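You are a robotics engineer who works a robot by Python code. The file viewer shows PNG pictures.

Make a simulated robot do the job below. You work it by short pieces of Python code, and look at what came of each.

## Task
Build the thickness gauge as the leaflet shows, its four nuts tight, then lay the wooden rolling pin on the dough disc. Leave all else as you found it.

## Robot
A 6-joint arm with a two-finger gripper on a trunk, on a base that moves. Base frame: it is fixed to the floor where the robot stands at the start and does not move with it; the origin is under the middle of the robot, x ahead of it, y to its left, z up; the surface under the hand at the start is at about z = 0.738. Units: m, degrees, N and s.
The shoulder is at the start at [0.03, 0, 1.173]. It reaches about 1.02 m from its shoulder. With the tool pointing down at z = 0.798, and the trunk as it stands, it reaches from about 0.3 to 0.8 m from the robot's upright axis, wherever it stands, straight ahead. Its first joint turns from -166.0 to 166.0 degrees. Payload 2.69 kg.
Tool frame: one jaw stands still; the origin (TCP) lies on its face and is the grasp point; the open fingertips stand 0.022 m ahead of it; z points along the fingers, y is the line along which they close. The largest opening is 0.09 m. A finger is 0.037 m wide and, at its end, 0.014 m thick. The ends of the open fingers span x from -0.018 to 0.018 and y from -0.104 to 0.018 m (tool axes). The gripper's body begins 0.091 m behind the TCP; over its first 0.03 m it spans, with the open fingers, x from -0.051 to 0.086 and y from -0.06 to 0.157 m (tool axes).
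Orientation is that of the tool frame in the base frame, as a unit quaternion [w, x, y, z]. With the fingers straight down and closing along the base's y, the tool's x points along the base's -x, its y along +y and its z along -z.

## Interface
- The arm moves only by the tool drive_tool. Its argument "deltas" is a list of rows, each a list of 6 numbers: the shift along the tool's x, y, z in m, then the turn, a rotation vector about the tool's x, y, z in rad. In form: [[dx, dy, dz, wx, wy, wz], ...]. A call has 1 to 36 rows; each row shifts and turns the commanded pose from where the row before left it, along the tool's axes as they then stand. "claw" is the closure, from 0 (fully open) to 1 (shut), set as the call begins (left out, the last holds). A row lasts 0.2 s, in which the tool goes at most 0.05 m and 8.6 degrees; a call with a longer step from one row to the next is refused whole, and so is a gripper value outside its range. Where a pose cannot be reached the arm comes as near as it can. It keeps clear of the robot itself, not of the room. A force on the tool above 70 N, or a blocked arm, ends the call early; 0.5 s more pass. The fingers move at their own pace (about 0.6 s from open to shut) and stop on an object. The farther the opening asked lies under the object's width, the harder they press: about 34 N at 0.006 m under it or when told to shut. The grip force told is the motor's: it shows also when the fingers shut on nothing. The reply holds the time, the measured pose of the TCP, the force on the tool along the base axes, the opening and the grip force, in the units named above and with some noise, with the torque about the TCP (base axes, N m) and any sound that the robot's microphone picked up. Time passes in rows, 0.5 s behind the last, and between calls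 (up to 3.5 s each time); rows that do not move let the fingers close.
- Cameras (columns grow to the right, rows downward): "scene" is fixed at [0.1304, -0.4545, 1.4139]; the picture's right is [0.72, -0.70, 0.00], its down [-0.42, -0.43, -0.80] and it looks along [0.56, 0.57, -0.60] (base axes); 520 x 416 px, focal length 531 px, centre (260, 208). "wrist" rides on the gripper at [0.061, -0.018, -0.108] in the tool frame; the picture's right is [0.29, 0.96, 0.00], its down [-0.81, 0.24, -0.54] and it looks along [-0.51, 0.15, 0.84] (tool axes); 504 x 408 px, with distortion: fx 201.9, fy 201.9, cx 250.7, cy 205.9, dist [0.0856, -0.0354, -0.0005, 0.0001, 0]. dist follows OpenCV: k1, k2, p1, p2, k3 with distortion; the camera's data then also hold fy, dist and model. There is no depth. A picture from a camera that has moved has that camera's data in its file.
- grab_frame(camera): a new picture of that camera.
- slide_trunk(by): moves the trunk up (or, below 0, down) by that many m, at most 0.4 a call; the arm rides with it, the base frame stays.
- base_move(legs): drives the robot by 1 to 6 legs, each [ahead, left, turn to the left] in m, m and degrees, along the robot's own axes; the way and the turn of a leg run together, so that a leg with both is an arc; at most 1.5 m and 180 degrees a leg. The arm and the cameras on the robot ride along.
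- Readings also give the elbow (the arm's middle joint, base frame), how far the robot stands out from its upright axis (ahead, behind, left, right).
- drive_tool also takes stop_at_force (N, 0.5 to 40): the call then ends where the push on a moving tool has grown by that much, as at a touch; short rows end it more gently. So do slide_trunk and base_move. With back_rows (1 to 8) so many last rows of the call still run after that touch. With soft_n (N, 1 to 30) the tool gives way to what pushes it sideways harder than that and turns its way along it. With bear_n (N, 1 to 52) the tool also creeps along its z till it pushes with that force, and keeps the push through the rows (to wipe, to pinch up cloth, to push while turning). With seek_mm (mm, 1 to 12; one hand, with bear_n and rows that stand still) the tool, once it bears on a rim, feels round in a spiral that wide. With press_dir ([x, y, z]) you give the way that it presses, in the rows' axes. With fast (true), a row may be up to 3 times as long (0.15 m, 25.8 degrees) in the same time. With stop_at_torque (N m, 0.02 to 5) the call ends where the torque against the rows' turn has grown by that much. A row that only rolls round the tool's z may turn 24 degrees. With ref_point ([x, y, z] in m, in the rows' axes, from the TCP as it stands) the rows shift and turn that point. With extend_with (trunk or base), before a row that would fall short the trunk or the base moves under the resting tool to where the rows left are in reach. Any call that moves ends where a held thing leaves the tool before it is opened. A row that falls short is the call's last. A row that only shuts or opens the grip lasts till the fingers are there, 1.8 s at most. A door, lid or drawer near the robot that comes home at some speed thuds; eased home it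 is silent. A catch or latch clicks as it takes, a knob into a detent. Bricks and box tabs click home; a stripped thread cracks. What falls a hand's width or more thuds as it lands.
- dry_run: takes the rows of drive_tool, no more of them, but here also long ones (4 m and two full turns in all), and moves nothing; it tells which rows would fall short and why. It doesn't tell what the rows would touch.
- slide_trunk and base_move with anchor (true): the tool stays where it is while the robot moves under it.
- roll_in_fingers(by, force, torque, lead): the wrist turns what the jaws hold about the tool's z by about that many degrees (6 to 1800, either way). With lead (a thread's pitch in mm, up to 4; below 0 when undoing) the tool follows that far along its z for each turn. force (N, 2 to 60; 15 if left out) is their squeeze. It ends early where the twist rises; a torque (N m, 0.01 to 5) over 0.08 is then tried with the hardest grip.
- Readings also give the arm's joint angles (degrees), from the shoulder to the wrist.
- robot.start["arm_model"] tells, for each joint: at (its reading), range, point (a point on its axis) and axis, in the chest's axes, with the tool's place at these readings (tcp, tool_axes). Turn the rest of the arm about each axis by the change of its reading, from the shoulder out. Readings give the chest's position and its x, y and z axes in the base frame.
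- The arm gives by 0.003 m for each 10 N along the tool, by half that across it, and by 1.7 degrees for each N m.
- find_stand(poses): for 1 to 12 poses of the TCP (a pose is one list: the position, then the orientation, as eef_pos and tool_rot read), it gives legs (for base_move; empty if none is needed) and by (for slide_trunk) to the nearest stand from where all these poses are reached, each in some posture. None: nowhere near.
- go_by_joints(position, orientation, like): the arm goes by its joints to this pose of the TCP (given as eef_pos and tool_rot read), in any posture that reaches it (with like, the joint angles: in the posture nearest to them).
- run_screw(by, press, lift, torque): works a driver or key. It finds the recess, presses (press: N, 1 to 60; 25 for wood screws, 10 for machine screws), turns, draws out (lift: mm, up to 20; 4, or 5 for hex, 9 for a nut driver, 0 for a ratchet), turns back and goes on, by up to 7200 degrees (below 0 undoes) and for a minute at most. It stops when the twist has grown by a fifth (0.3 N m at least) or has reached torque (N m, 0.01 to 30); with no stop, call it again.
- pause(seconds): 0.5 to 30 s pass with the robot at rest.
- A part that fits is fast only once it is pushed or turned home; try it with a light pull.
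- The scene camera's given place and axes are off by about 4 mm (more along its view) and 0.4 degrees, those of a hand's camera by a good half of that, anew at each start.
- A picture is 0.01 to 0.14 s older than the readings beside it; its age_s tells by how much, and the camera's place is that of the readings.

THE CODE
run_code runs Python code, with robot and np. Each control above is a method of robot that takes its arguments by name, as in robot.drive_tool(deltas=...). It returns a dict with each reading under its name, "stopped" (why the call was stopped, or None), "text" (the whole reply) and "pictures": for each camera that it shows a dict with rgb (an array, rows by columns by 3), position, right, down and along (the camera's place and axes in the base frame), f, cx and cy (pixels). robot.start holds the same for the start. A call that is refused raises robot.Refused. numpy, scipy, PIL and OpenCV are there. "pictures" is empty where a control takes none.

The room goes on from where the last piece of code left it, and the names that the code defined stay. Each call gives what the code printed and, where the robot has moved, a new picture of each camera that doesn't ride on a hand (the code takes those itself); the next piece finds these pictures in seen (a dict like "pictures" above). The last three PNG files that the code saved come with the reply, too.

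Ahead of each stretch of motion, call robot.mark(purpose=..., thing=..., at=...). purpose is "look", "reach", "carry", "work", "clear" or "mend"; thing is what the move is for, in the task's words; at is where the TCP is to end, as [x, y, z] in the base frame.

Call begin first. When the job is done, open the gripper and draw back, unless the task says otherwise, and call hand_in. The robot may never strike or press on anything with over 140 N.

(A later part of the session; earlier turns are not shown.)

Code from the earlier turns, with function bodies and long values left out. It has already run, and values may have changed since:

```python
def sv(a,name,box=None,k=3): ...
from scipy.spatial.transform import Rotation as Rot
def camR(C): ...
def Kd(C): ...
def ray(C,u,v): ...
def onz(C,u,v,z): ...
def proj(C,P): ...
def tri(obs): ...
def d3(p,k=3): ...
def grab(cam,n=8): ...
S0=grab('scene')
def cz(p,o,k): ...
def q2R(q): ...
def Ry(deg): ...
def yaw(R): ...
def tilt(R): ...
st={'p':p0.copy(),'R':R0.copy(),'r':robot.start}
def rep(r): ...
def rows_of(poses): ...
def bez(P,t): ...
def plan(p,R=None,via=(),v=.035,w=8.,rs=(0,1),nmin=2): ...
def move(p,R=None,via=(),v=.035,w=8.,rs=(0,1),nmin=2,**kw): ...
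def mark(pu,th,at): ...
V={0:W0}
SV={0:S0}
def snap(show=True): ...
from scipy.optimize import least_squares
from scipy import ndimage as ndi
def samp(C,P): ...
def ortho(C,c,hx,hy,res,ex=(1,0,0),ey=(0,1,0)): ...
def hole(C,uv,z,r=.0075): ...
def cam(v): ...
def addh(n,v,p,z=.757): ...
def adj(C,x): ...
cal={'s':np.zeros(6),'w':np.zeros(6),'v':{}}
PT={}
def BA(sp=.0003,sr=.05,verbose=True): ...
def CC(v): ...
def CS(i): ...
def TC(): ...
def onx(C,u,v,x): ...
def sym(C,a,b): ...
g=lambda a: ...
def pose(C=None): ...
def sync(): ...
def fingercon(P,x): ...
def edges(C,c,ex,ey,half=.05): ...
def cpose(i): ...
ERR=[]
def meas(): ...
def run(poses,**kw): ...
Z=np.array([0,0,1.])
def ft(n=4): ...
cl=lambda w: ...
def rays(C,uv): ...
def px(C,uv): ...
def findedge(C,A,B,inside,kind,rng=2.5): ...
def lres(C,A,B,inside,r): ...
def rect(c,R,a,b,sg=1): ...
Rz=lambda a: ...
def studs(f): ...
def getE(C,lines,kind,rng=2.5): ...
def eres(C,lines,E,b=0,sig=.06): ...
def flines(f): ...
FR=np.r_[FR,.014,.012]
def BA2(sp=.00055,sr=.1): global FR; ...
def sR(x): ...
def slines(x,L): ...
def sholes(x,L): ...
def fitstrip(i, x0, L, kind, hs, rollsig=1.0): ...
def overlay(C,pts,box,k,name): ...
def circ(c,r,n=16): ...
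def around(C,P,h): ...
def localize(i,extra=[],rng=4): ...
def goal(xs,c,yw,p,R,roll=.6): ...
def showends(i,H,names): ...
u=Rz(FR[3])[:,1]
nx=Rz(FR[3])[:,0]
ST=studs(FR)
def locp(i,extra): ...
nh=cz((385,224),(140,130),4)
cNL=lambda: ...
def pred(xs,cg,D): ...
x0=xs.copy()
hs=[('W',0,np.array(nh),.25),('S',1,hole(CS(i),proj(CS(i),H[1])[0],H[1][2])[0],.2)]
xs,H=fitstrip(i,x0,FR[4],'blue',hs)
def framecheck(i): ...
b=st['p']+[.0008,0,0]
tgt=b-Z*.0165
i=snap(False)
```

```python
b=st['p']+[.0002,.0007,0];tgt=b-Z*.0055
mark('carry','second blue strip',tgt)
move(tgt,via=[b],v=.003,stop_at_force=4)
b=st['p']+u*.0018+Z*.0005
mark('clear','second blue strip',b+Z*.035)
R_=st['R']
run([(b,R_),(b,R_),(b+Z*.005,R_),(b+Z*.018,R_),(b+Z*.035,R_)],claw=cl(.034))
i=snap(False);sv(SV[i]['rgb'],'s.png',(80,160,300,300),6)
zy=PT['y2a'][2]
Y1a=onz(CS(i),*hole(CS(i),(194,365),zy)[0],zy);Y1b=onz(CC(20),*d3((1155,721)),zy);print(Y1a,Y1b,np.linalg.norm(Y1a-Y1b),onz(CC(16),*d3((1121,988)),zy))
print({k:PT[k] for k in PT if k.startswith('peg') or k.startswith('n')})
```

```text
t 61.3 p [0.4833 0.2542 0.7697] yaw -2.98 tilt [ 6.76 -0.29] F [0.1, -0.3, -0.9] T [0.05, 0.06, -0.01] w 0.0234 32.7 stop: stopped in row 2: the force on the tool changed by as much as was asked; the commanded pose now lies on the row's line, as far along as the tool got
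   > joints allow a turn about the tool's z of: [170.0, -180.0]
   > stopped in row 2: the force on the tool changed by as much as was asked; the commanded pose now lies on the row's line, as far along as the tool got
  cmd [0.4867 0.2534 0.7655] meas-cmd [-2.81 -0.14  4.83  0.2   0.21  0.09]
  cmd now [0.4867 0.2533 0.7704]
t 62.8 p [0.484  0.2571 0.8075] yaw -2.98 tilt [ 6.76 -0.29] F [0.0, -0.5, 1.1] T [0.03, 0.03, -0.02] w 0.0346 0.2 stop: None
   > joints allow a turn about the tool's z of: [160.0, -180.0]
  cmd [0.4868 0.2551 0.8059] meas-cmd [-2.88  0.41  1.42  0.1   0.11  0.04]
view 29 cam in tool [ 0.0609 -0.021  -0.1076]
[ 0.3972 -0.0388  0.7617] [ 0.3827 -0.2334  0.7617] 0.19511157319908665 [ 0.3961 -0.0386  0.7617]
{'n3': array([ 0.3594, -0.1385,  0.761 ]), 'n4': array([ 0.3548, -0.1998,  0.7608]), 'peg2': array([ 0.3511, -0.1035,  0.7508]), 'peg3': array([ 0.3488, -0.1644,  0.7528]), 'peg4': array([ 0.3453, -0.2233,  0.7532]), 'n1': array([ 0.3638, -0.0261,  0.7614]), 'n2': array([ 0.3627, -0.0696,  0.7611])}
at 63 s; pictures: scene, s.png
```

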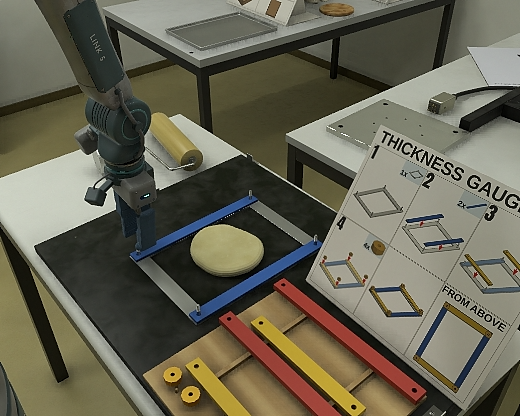

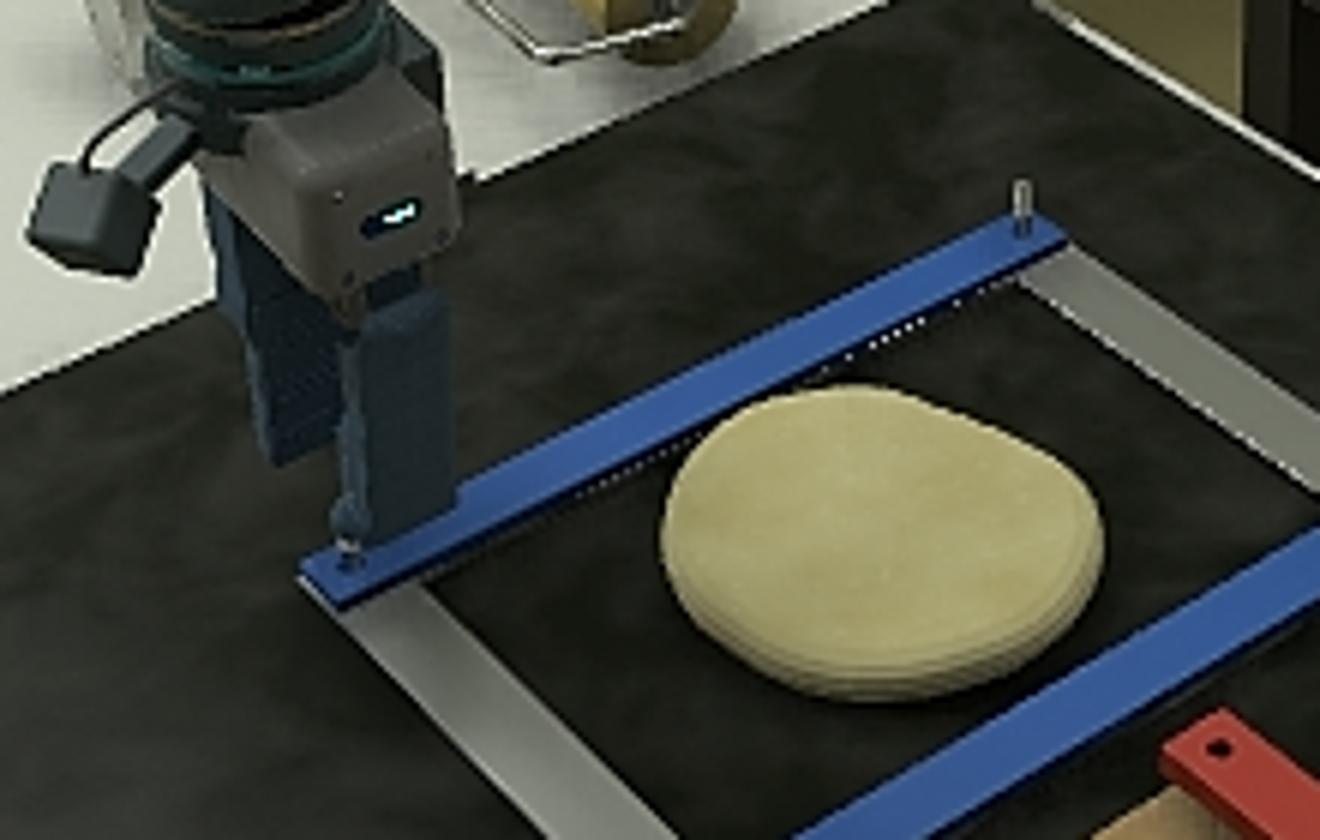

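```python
def fold(n=3):
    e=np.mean(ERR[-n:],0);st['p']=st['p']+e[:3]/1e3;st['R']=Rot.from_rotvec(np.radians(e[3:])).as_matrix()@st['R'];ERR.clear()
st['p']=st['p']+[-.0025,.0005,.001];st['R']=Rot.from_rotvec(np.radians([.12,.12,.06])).as_matrix()@st['R']
Y1a[0]=.3967;d=(Y1a-Y1b)/np.linalg.norm(Y1a-Y1b);yw=np.degrees(np.arctan2(d[1],d[0]));Rg=Ry(yw+.3);print(yw)
tgt=Y1a-d*.0665+Rg[:,1]*.014;tgt[2]=.797
mark('reach','first yellow strip',tgt)
move(tgt,Rg,via=[st['p']+Z*.025-u*.03,tgt+Z*.04],claw=cl(.034))
i=snap()
```

```text
85.89171032538124
t 66.0 p [ 0.3794 -0.1052  0.796 ] yaw 86.11 tilt [-0.25 -0.07] F [0.1, 0.0, 1.7] T [0.03, 0.03, 0.0] w 0.0346 0.1 stop: None
   > joints allow a turn about the tool's z of: [310.0, -110.0]
  cmd [ 0.378  -0.1042  0.797 ] meas-cmd [ 0.69 -1.33 -0.91 -0.24 -0.22 -0.12]
view 30 cam in tool [ 0.0616 -0.0163 -0.1078]
at 66 s; pictures: scene, w.png
```

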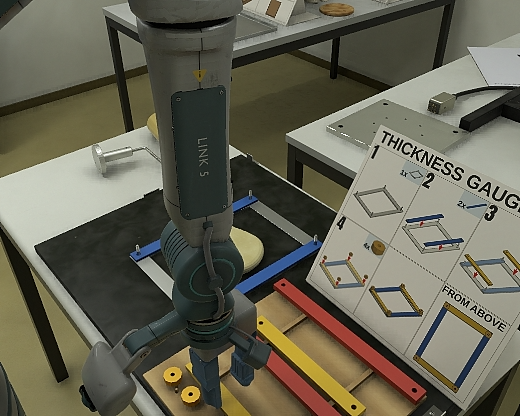

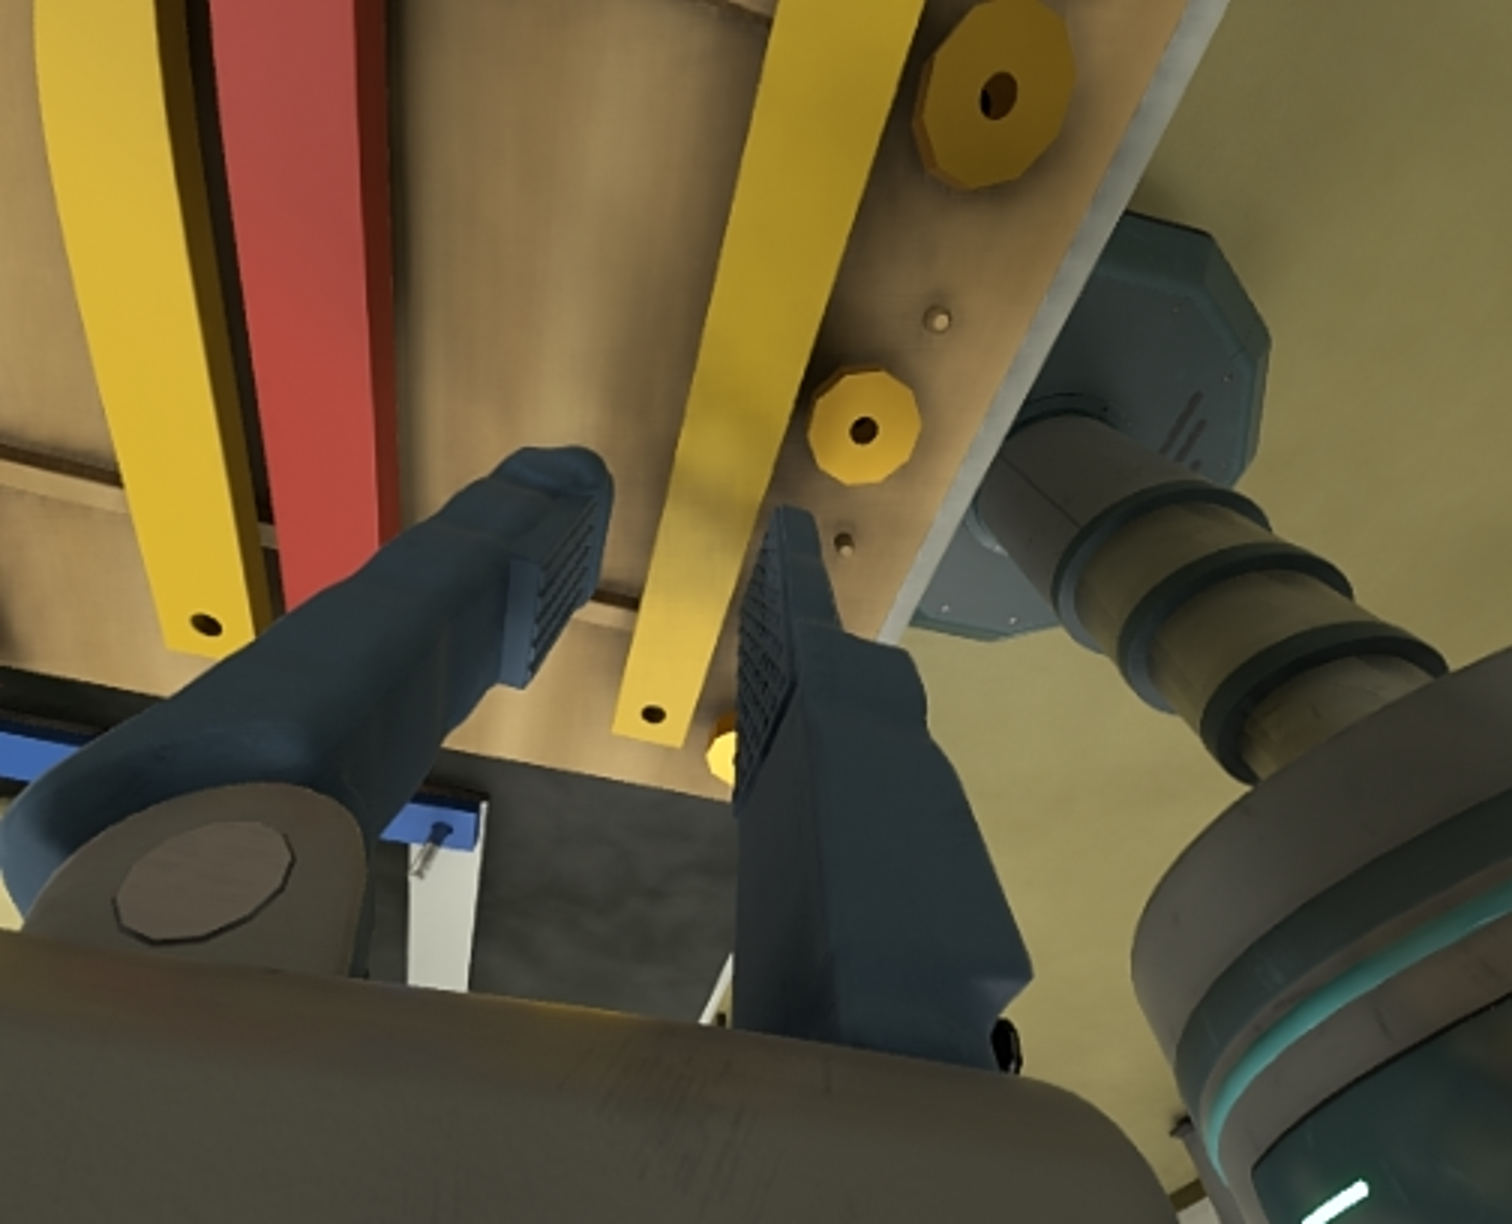

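```python
locp(30,[(PT['n4'],d3((998,96)),.4),(PT['n3'],d3((864,430)),.3),(PT['y2a'],d3((206,625)),.3)])
st['p'],R=cpose(30);ya=onz(CC(30),*d3((653,714)),zy);print(st['p'],ya,[R.T@(q-st['p']) for q in (ya,PT['n2'],PT['n3'],Y1b)])
st['R']=Rot.from_rotvec(np.radians([-.2,-.15,-.1])).as_matrix()@st['R']
mid=(PT['n2']+PT['n3'])/2
tgt=ya+d*((mid-ya)@d)+Rg[:,1]*.0135;tgt[2]=.7688
mark('reach','first yellow strip',tgt)
r=move(tgt,Rg,via=[np.r_[tgt[:2],.792]]*2,v=.005,stop_at_force=4)
if not r['stopped']:
    r=run([(st['p'],st['R'])],claw=cl(.016))
i=snap(False);sv(V[i]['rgb'],'w.png',(100,0,420,350),3.5)
```

```text
loc cost 0.2 [-0.3 -0.1 -0.1]
[ 0.379  -0.1056  0.796 ] [ 0.3969 -0.0391  0.7617] [array([-0.0677, -0.0131,  0.0341]), array([-0.035 ,  0.0189,  0.0347]), array([0.034 , 0.0175, 0.0351]), array([ 0.127 , -0.0123,  0.0349])]
t 68.5 p [ 0.376  -0.1039  0.7685] yaw 86.27 tilt [-0.08 -0.08] F [0.9, 1.4, 0.2] T [0.01, 0.02, 0.01] w 0.0346 0.0 stop: None
   > joints allow a turn about the tool's z of: [280.0, -80.0]
  cmd [ 0.3786 -0.1054  0.7688] meas-cmd [-2.69  1.22 -0.38 -0.12 -0.16  0.11]
t 69.8 p [ 0.3764 -0.1034  0.7682] yaw 86.27 tilt [0.08 0.08] F [-0.3, -0.2, -0.9] T [-0.08, 0.01, -0.02] w 0.0227 33.5 stop: None
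   > mean force: [0.01, -0.04, 0.12]
   > joints allow a turn about the tool's z of: [280.0, -80.0]
  cmd [ 0.3786 -0.1054  0.7688] meas-cmd [-1.78  2.   -0.7   0.11 -0.08 -0.04]
view 31 cam in tool [ 0.0608 -0.0183 -0.1074]
at 70 s; pictures: scene, w.png
```

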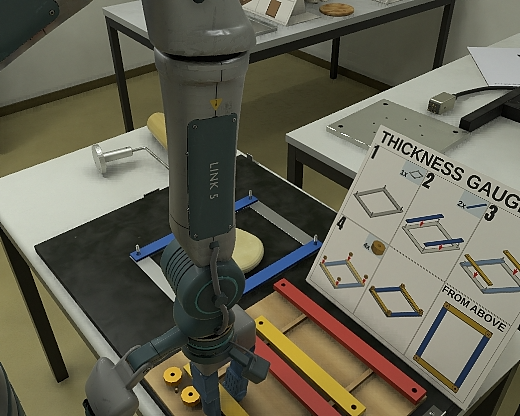

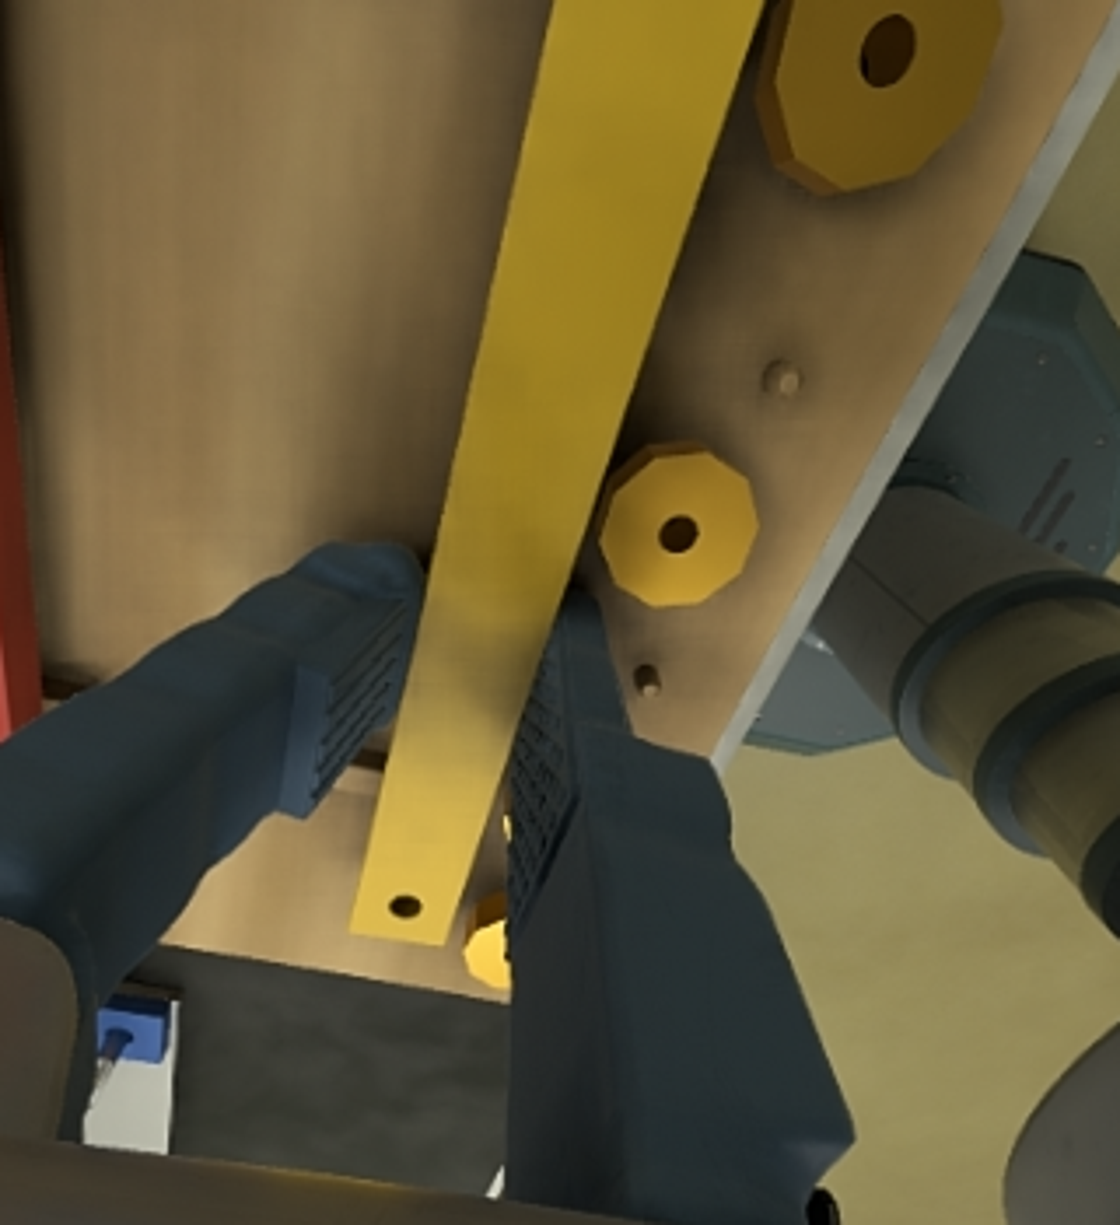

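```python
locp(31,[(PT['n4'],cz((888,51),(100,0),3.5),.4),(PT['n3'],cz((678,535),(100,0),3.5),.3)])
p,R=cpose(31);fh=hole(CC(31),cz((405,906),(100,0),3.5),zy)[0];Hf=onz(CC(31),*fh,zy);print(R.T@(Hf-p))
ywr=np.radians(yaw(R)-.35);xs=np.r_[Hf-Rz(ywr)[:,0]*FR[5]/2,0,0,ywr,.0119,.0122,0,0]
st['p'],st['R']=p,R
cg=(ST['NL']+ST['NR'])/2+Z*.047
tp,tR,D=goal(xs,cg,FR[3]+np.pi/2,p,R,roll=0);print(tp,yaw(tR),tilt(tR))
mark('carry','first yellow strip',tp)
move(tp,tR,via=[p+Z*.05+nx*.003,p+Z*.08,tp+Z*.04],v=.03)
i=snap();sv(SV[i]['rgb'],'s.png',(90,190,260,340),7)
```

```text
loc cost 0.9 [-0.7 -0.5 -0.5]
[-0.0658 -0.0112  0.0066]
[0.4659 0.1769 0.7966] 86.83486287233552 [ 0.0867 -0.1076]
t 73.7 p [0.4651 0.1776 0.7984] yaw 87.08 tilt [0.   0.16] F [0.0, 0.6, 0.4] T [0.01, 0.01, 0.03] w 0.0227 33.0 stop: None
   > joints allow a turn about the tool's z of: [240.0, -110.0]
  cmd [0.4659 0.1769 0.7966] meas-cmd [-1.24  1.06  2.5   0.    0.04  0.19]
view 32 cam in tool [ 0.0604 -0.0167 -0.109 ]
at 74 s; pictures: scene, w.png, s.png
```

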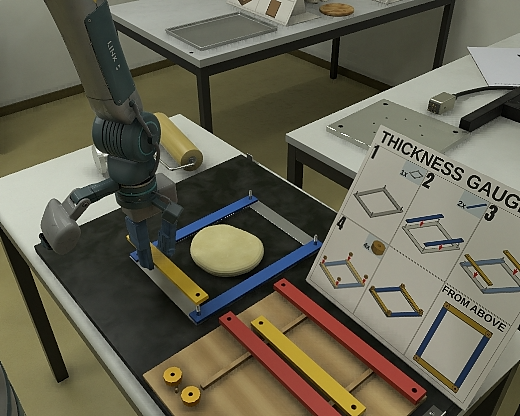

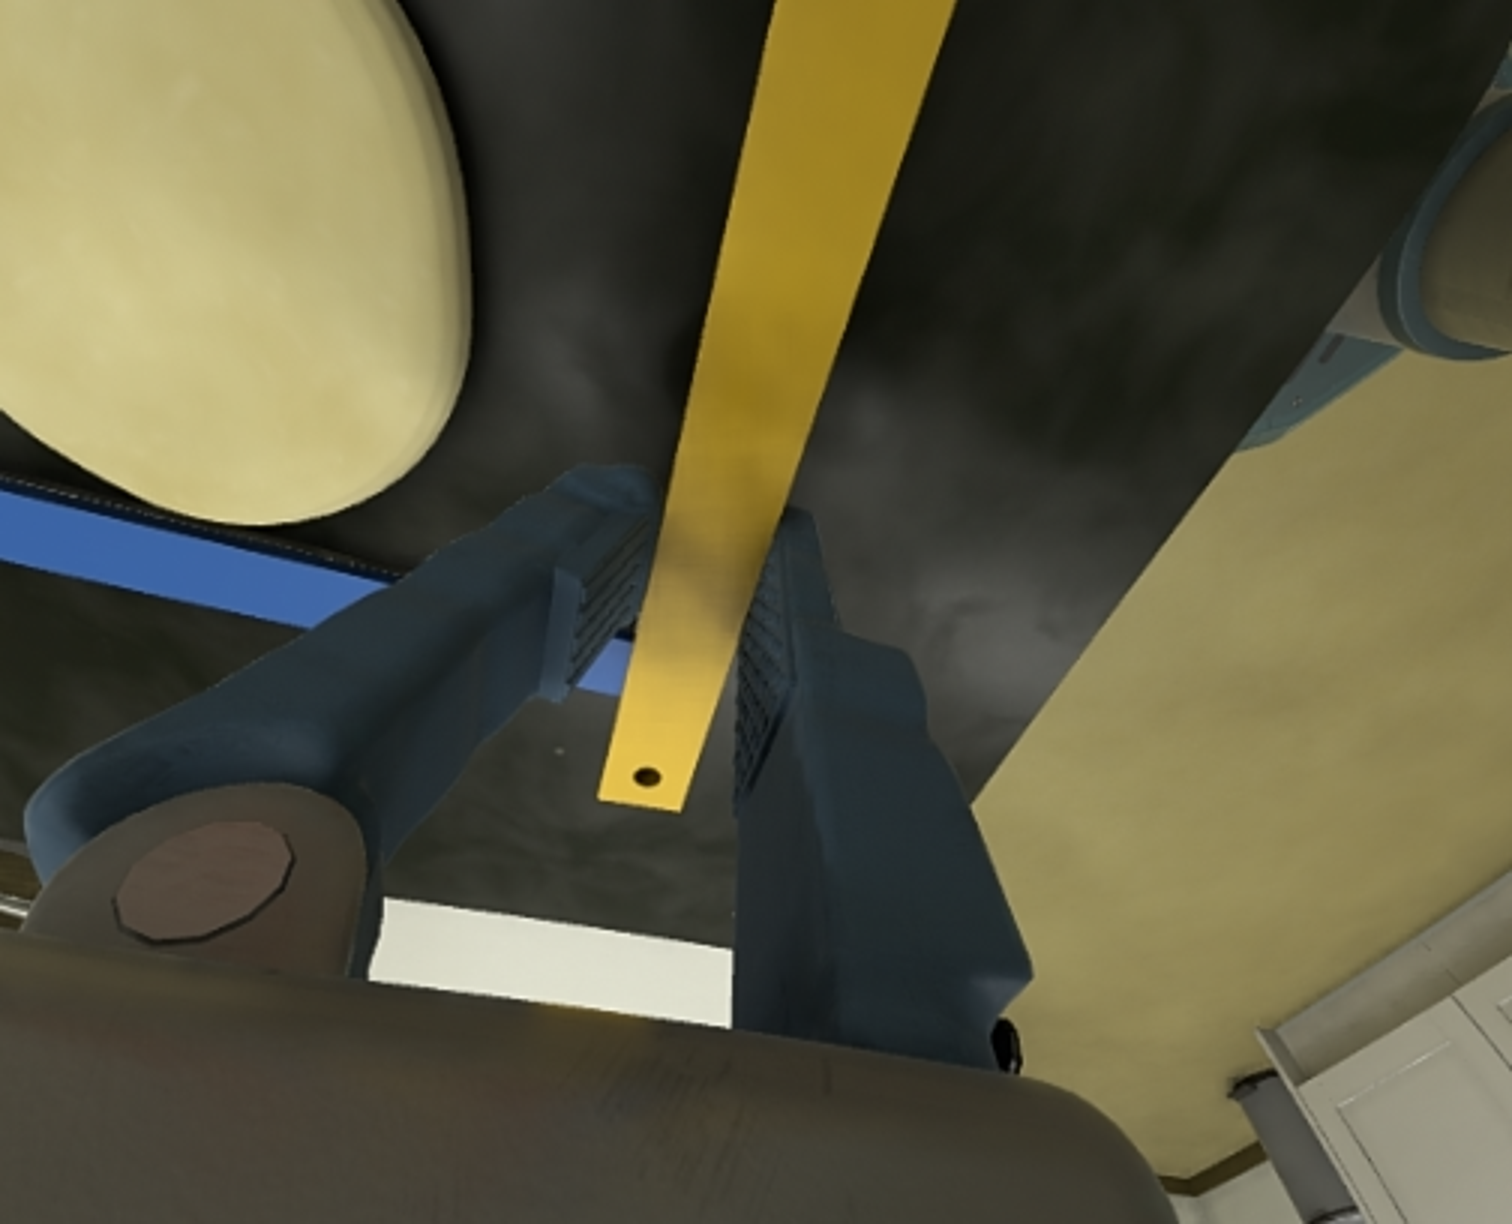

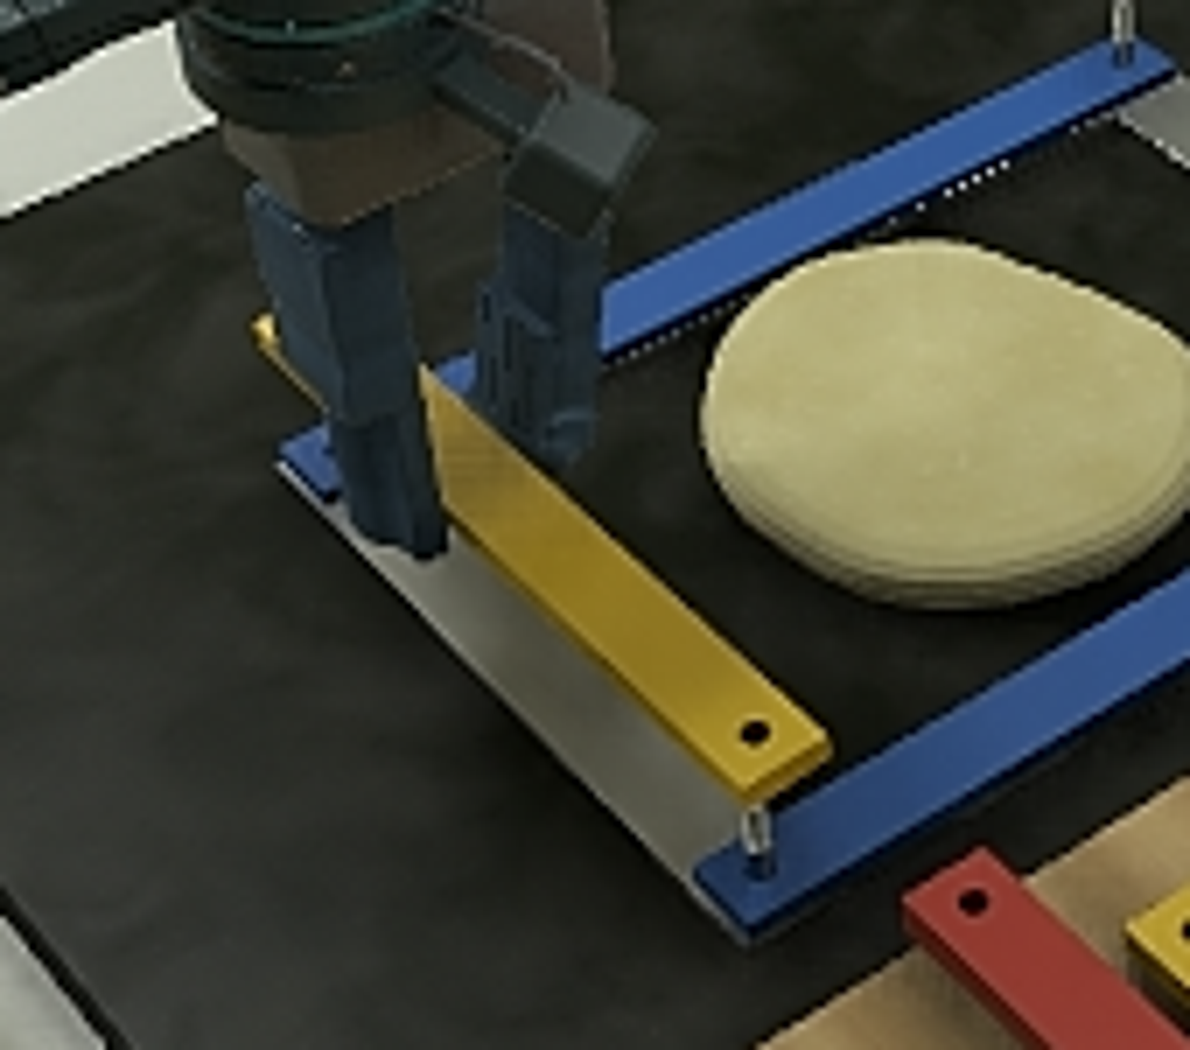

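```python
def blob(C,uv,h=3):
    x,y=np.round(uv).astype(int)
    for it in range(2):
        a=C['rgb'][y-h:y+h+1,x-h:x+h+1].mean(2);a=np.clip(a-np.median(a)-.3*(a.max()-np.median(a)),0,None);cy,cx=ndi.center_of_mass(a);q=np.array([x-h+cx,y-h+cy]);x,y=np.round(q).astype(int)
    return q
SP2,e=tri([(CC(25),*blob(V[25],d3((1236,368)))),(CC(0),*blob(V[0],d3((1404,569)))),(CS(0),*blob(S0,d3((227,712))))]);print(SP2,e)
zm=SP2[2];SP1=onz(CC(25),*blob(V[25],d3((842,591))),zm);print(SP1,proj(CC(32),SP1),blob(V[32],d3((560,750))))
def inhand(xs,p,R): return R.T@(xs[:3]-p),R.T@sR(xs)
def jointfit(i,IH,L,kind,hs,extra=[],frame=False):
    pri=np.r_[camR(V[i]).T@(V[i]['tp']-pose(V[i])[0])/2,0,0,0]
    def un(x):
        p,R=pose(adj(V[i],x[:6]));Cs={'S':CS(i),'W':adj(V[i],cal['w']+x[:6])}
        return Cs,np.r_[p+R@(IH[0]+x[6:9]),Rot.from_matrix(R@IH[1]@Rot.from_rotvec(x[9:12]).as_matrix()).as_euler('xyz'),x[12:]]
    x0=np.r_[pri,np.zeros(6),.0119,.0122,.002,.001];x=x0.copy();E={'S':[],'W':[]};EF=[]
    sg=np.r_[[.0008]*3,[np.radians(.12)]*3,.0006,.0005,.0004,np.radians([1,.3,.5]),.0002,.0005,.002,.002]
    def f(x):
        Cs,s=un(x);H=sholes(s,L);l=slines(s,L)
        return np.concatenate([(proj(Cs[c],H[e])[0]-uv)/sd for c,e,uv,sd in hs]+[eres(Cs[c],l,E[c],s[8+j]*100,sig=.1 if c=='S' else .06) for j,c in enumerate('SW')]+[(proj(Cs['W'],P)[0]-uv)/sd for P,uv,sd in extra]+[(x-x0)/sg,eres(Cs['W'],flines(FR),EF,cal['b'][1])])
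    x=least_squares(f,x,x_scale=.001).x
    for it in range(2):
        Cs,s=un(x)
        for c in 'SW': E[c]=getE(Cs[c],slines(s,L),kind,(1.2 if c=='S' else 3.5))
        if frame: EF=getE(Cs['W'],flines(FR),'frame',3)
        r=least_squares(f,x,x_scale=.001,loss='soft_l1',f_scale=2);x=r.x
    Cs,s=un(x);H=sholes(s,L);cal['v'][i]=x[:6]
    print('cost %.1f'%r.cost,'rpy',np.degrees(s[3:6]).round(2),'dev/sig',((x-x0)/sg).round(1))
    print([(c,e,(proj(Cs[c],H[e])[0]-uv).round(2)) for c,e,uv,sd in hs],[(proj(Cs['W'],P)[0]-uv).round(2) for P,uv,sd in extra]);print({c:[(k,len(q),round(float(lres(Cs[c],*slines(s,L)[k],q).mean()),2)) for k,q,_ in E[c]] for c in 'SW'},[(k,len(q)) for k,q,_ in EF])
    return s,H
IH=inhand(xs,*cpose(31))
hs=[('W',1,fh,.15),('S',0,hole(CS(32),cz((755,733),(90,190),7),.792)[0],.15)]
xs,H=jointfit(32,IH,FR[5],'yellow',hs,[(SP1,blob(V[32],d3((560,750))),.4)]);print(H[0]-ST['NR'],H[1]-ST['NL'])
```

```text
[0.47   0.442  0.6619] [array([-30.3,  32.3]), array([ 49.8, -21.1]), array([13.4,  5. ])]
[0.5591 0.3233 0.6619] [[167.9617 220.6718]] [186.0543 249.9395]
cost 222.3 rpy [-2.2   0.29 86.48] dev/sig [-0.8 -1.8  0.3  2.7 -8.2  2.3 -0.7 -2.2  0.3 -1.5  0.6  1.1  0.1 -0.5 -1.1 -0.2]
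[('W', 1, array([-0.04, -0.03])), ('S', 0, array([0.04, 0.05]))] [array([-13.47, -26.4 ])]
{'S': [(0, 24, -0.08), (2, 8, -0.02)], 'W': [(0, 222, 0.07), (1, 260, 0.05), (3, 23, 0.05)]} []
[0.0027 0.0003 0.0487] [0.0027 0.0003 0.0478]
at 74 s; pictures: none, as the robot has not moved
```

```python
for C,q in [(CC(25),(1236,368)),(CC(25),(842,591)),(CC(0),(1404,569)),(CS(0),(227,712)),(adj(V[32],cal['w']),(560,750)),(adj(V[32],cal['w']),(733,915))]: print(q,onz(C,*blob(C,d3(q)),.7385))
```

```text
(1236, 368) [0.4252 0.3826 0.7385]
(842, 591) [0.5166 0.2917 0.7385]
(1404, 569) [0.5144 0.2946 0.7385]
(227, 712) [0.4242 0.3824 0.7385]
(560, 750) [0.5136 0.2974 0.7385]
(733, 915) [0.4239 0.3868 0.7385]
at 74 s; pictures: none, as the robot has not moved
```

```python
SP1,e=tri([(CC(25),*blob(V[25],d3((842,591)),2)),(CC(0),*blob(V[0],d3((1404,569)),2))]);print(SP1,e)
SP2,e=tri([(CC(25),*blob(V[25],d3((1236,368)))),(CS(0),*blob(S0,d3((227,712)),2))]);print(SP2,e)
sv(np.hstack([V[25]['rgb'][177:217,260:300],V[0]['rgb'][170:210,448:488],V[32]['rgb'][230:270,166:206]]),'a.png',None,10)
xs,H=jointfit(32,IH,FR[5],'yellow',hs);print(H[0]-ST['NR'],H[1]-ST['NL'])
xs,H=jointfit(32,IH,FR[5],'yellow',hs,[(SP1,blob(V[32],d3((560,750)),2),.4)]);print(H[0]-ST['NR'],H[1]-ST['NL'])
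```

```text
[0.5143 0.2938 0.7391] [array([-0., -0.]), array([0., 0.])]
[0.4252 0.385  0.7362] [array([ 0.3, -0.1]), array([0.1, 0.1])]
cost 15.0 rpy [-1.68  0.11 87.3 ] dev/sig [-0.8 -1.3 -0.4  0.5  0.1 -0.5  0.1 -2.  -0.3 -1.7  0.2  1.1  0.2 -0.5 -0.3 -0.4]
[('W', 1, array([-0.02, -0.04])), ('S', 0, array([-0.13,  0.  ]))] []
{'S': [(0, 72, 0.12), (1, 7, 0.16), (2, 7, 0.11)], 'W': [(0, 221, 0.03), (1, 260, 0.02), (3, 23, 0.02)]} []
[ 0.0022 -0.0001  0.0495] [-0.0006  0.0001  0.0491]
cost 15.7 rpy [-1.73  0.15 87.3 ] dev/sig [-0.8 -1.3 -0.5  0.6  0.2 -0.4  0.1 -2.  -0.4 -1.7  0.2  1.1  0.1 -0.6 -0.3 -0.3]
[('W', 1, array([-0.02, -0.03])), ('S', 0, array([-0.12, -0.  ]))] [array([ 0.11, -0.08])]
{'S': [(0, 72, 0.13), (1, 7, 0.13), (2, 7, 0.1)], 'W': [(0, 221, 0.03), (1, 260, 0.03), (3, 23, 0.03)]} []
[ 0.0021 -0.0002  0.0496] [-0.0007 -0.      0.0491]
at 74 s; pictures: a.png
```

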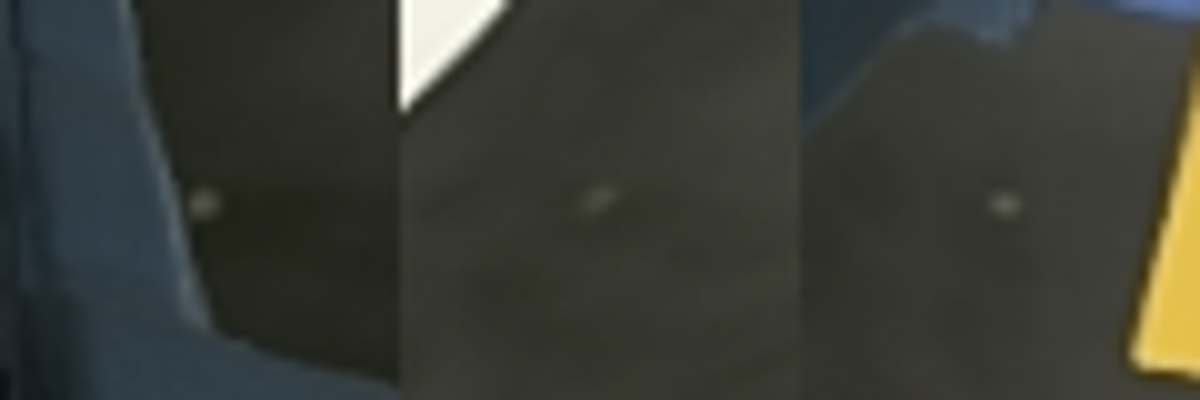

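```python
st['p'],st['R']=cpose(32);IH=inhand(xs,st['p'],st['R'])
cg=(ST['NL']+ST['NR'])/2+Z*.038
tp,tR,D=goal(xs,cg,FR[3]+np.pi/2,st['p'],st['R'],roll=0);print(tp-st['p'])
mark('carry','first yellow strip',tp)
move(tp,tR,v=.006)
i=snap(False)
h0=ST['NR']+Z*.038
hs=[('W',1,fh,.15),('S',0,hole(CS(i),proj(CS(i),h0)[0],h0[2])[0],.15)]
xs,H=jointfit(i,IH,FR[5],'yellow',hs,[(SP1,blob(V[i],proj(CC(i),SP1)[0],3),.4)]);print(H[0]-ST['NR'],H[1]-ST['NL'])
showends(i,H,('NR','NL'))
```

```text
[-0.0003  0.0002 -0.0113]
t 74.5 p [0.4661 0.1785 0.7875] yaw 86.19 tilt [0.25 0.07] F [0.5, -0.6, -0.2] T [0.02, 0.03, -0.01] w 0.0227 33.2 stop: None
   > joints allow a turn about the tool's z of: [240.0, -110.0]
  cmd [0.4653 0.1771 0.7875] meas-cmd [ 0.57  1.37 -0.39 -0.08  0.11 -0.12]
view 33 cam in tool [ 0.0607 -0.0173 -0.1071]
cost 15.6 rpy [-2.31 -0.03 86.32] dev/sig [ 0.1 -0.9  0.1  0.  -0.2  0.1  0.2  0.   0.2 -0.7 -0.4 -0.1  0.4 -0.6  0.7 -0.5]
[('W', 1, array([-0.04, -0.02])), ('S', 0, array([-0.39,  0.07]))] [array([-0.12,  0.05])]
{'S': [(0, 73, 0.31), (1, 57, 0.44), (2, 10, 0.29)], 'W': [(0, 219, -0.01), (1, 259, -0.01), (3, 24, -0.0)]} []
[0.0002 0.0007 0.037 ] [0.0008 0.0007 0.0371]
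at 75 s; pictures: scene, a.png
```

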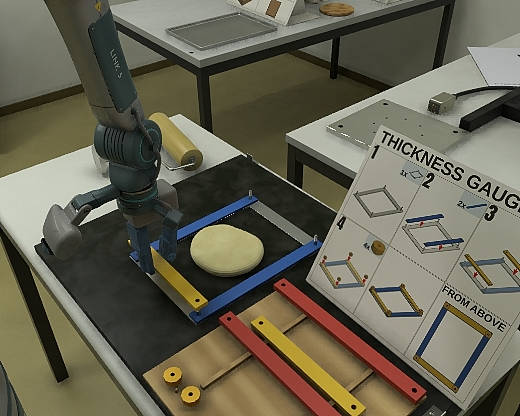

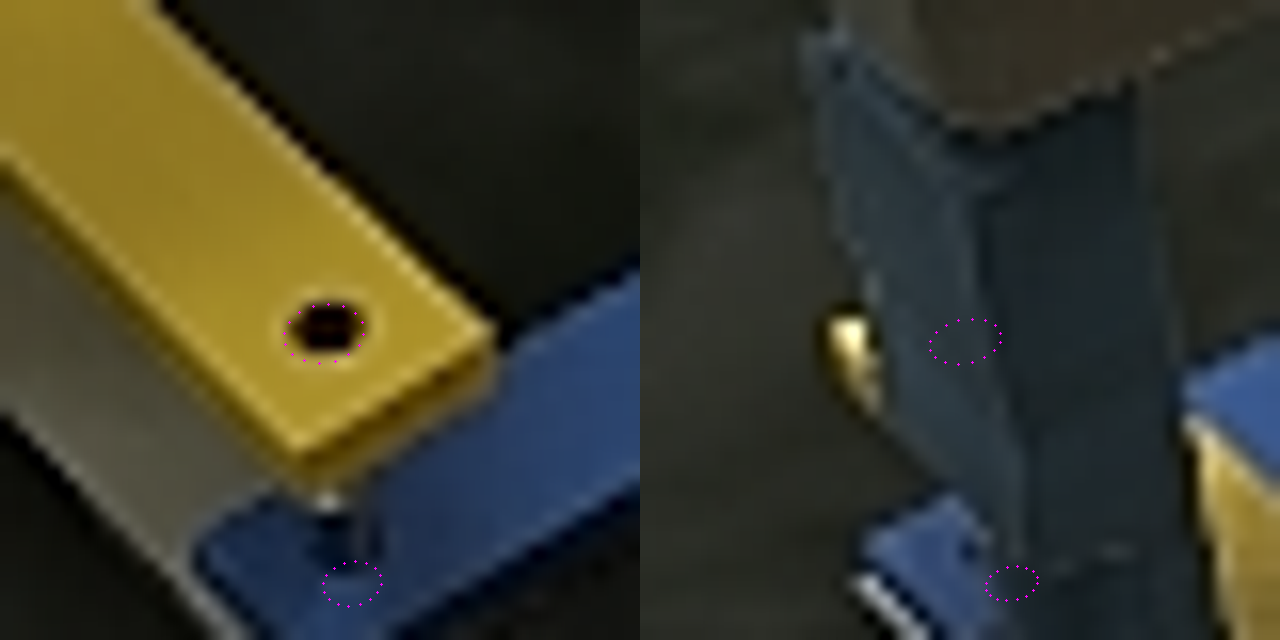

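```python
b=st['p']+[-.0004,-.0005,0];tgt=b-Z*.0225
mark('carry','first yellow strip',tgt)
move(tgt,via=[b,b],v=.004,stop_at_force=4)
i=snap(False);sv(SV[i]['rgb'],'s.png',(90,190,260,340),6);sv(V[i]['rgb'],'w.png',(140,170,300,310),5)
```

```text
t 76.9 p [0.4645 0.1776 0.7647] yaw 86.27 tilt [ 0.16 -0.01] F [-1.0, 0.2, 1.5] T [-0.01, 0.04, -0.02] w 0.0227 32.9 stop: stopped in row 8: the force on the tool changed by as much as was asked; the commanded pose now lies on the row's line, as far along as the tool got
   > joints allow a turn about the tool's z of: [240.0, -110.0]
   > stopped in row 8: the force on the tool changed by as much as was asked; the commanded pose now lies on the row's line, as far along as the tool got
  cmd [0.4649 0.1766 0.765 ] meas-cmd [-0.95  1.8  -0.4  -0.09  0.04 -0.05]
  cmd now [0.4649 0.1766 0.7646]
view 34 cam in tool [ 0.0592 -0.0166 -0.1076]
at 77 s; pictures: scene, s.png, w.png
```

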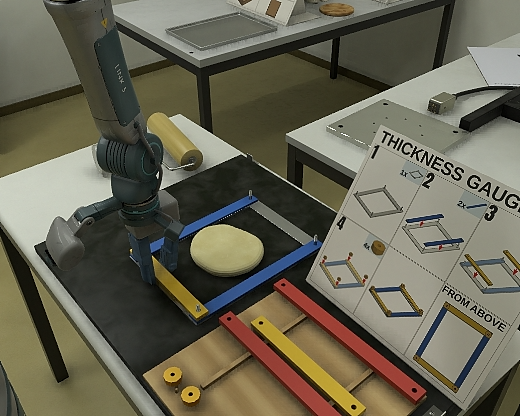

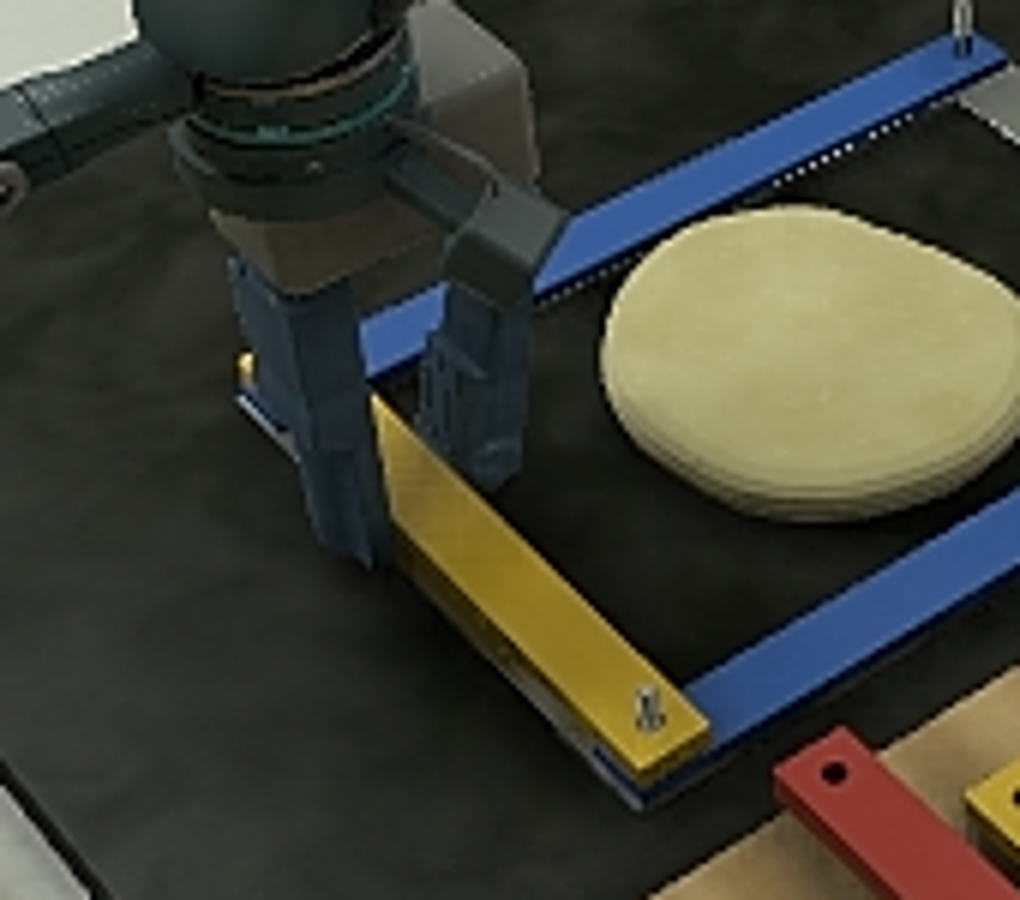

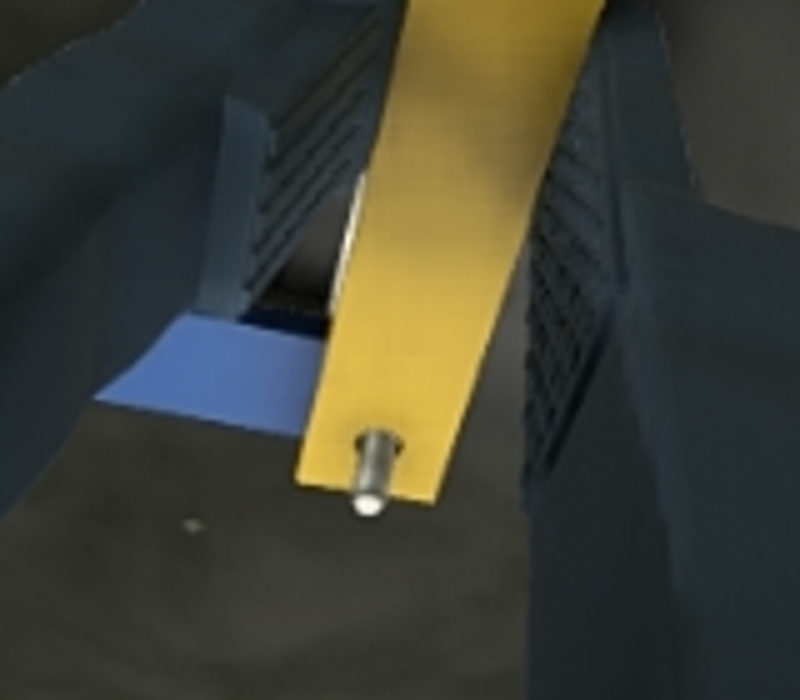

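```python
b=st['p']-nx*.0015+Z*.0008;R_=st['R']
mark('clear','first yellow strip',b+Z*.03)
run([(b,R_),(b,R_),(b+Z*.005,R_),(b+Z*.016,R_),(b+Z*.032,R_)],claw=cl(.034))
zr=PT['r2a'][2]
R1a=onz(CS(34),*hole(CS(34),(229,319),zr)[0],zr);R1b=onz(CC(20),*d3((943,567)),zr);Y2a=onz(CS(34),*hole(CS(34),(260,322),zy)[0],zy);Y2b=onz(CS(34),*hole(CS(34),(353,407),zy)[0],zy)
print(R1a,R1b,Y2a-PT['y2a'],Y2b-PT['y2b']);cy=(Y2a+Y2b)/2;print('gap',(cy-(R1a+R1b)/2)@nx-.024)
d=(Y2a-Y2b)/np.linalg.norm(Y2a-Y2b);yw=np.degrees(np.arctan2(d[1],d[0]));Rg=Ry(yw)
st['p']=st['p']+[0,.001,0]
tgt=cy+Rg[:,1]*.013;tgt[2]=.795
mark('reach','second yellow strip',tgt)
move(tgt,Rg,via=[st['p']+Z*.025-u*.02,tgt+Z*.035])
i=snap()
```

```text
t 78.4 p [0.4624 0.1782 0.7977] yaw 86.27 tilt [0.17 0.16] F [-0.4, 0.2, 0.9] T [0.0, -0.02, 0.0] w 0.0337 0.0 stop: None
   > joints allow a turn about the tool's z of: [240.0, -110.0]
  cmd [0.4634 0.1766 0.7974] meas-cmd [-0.81  1.32  0.56 -0.16  0.04  0.06]
[ 0.489  -0.0062  0.765 ] [ 0.4717 -0.2762  0.765 ] [0.0001 0.0001 0.    ] [-0.0001  0.0001 -0.    ]
gap 0.011070482983576137
t 81.8 p [ 0.5023 -0.1419  0.7936] yaw 86.27 tilt [0.25 0.07] F [0.9, 0.6, 1.0] T [0.0, 0.05, -0.01] w 0.0337 0.1 stop: None
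   > joints allow a turn about the tool's z of: [270.0, -70.0]
  cmd [ 0.5024 -0.1418  0.795 ] meas-cmd [-0.31 -0.25 -1.05  0.19 -0.05 -0.18]
view 35 cam in tool [ 0.0611 -0.0174 -0.1084]
at 82 s; pictures: scene, w.png
```

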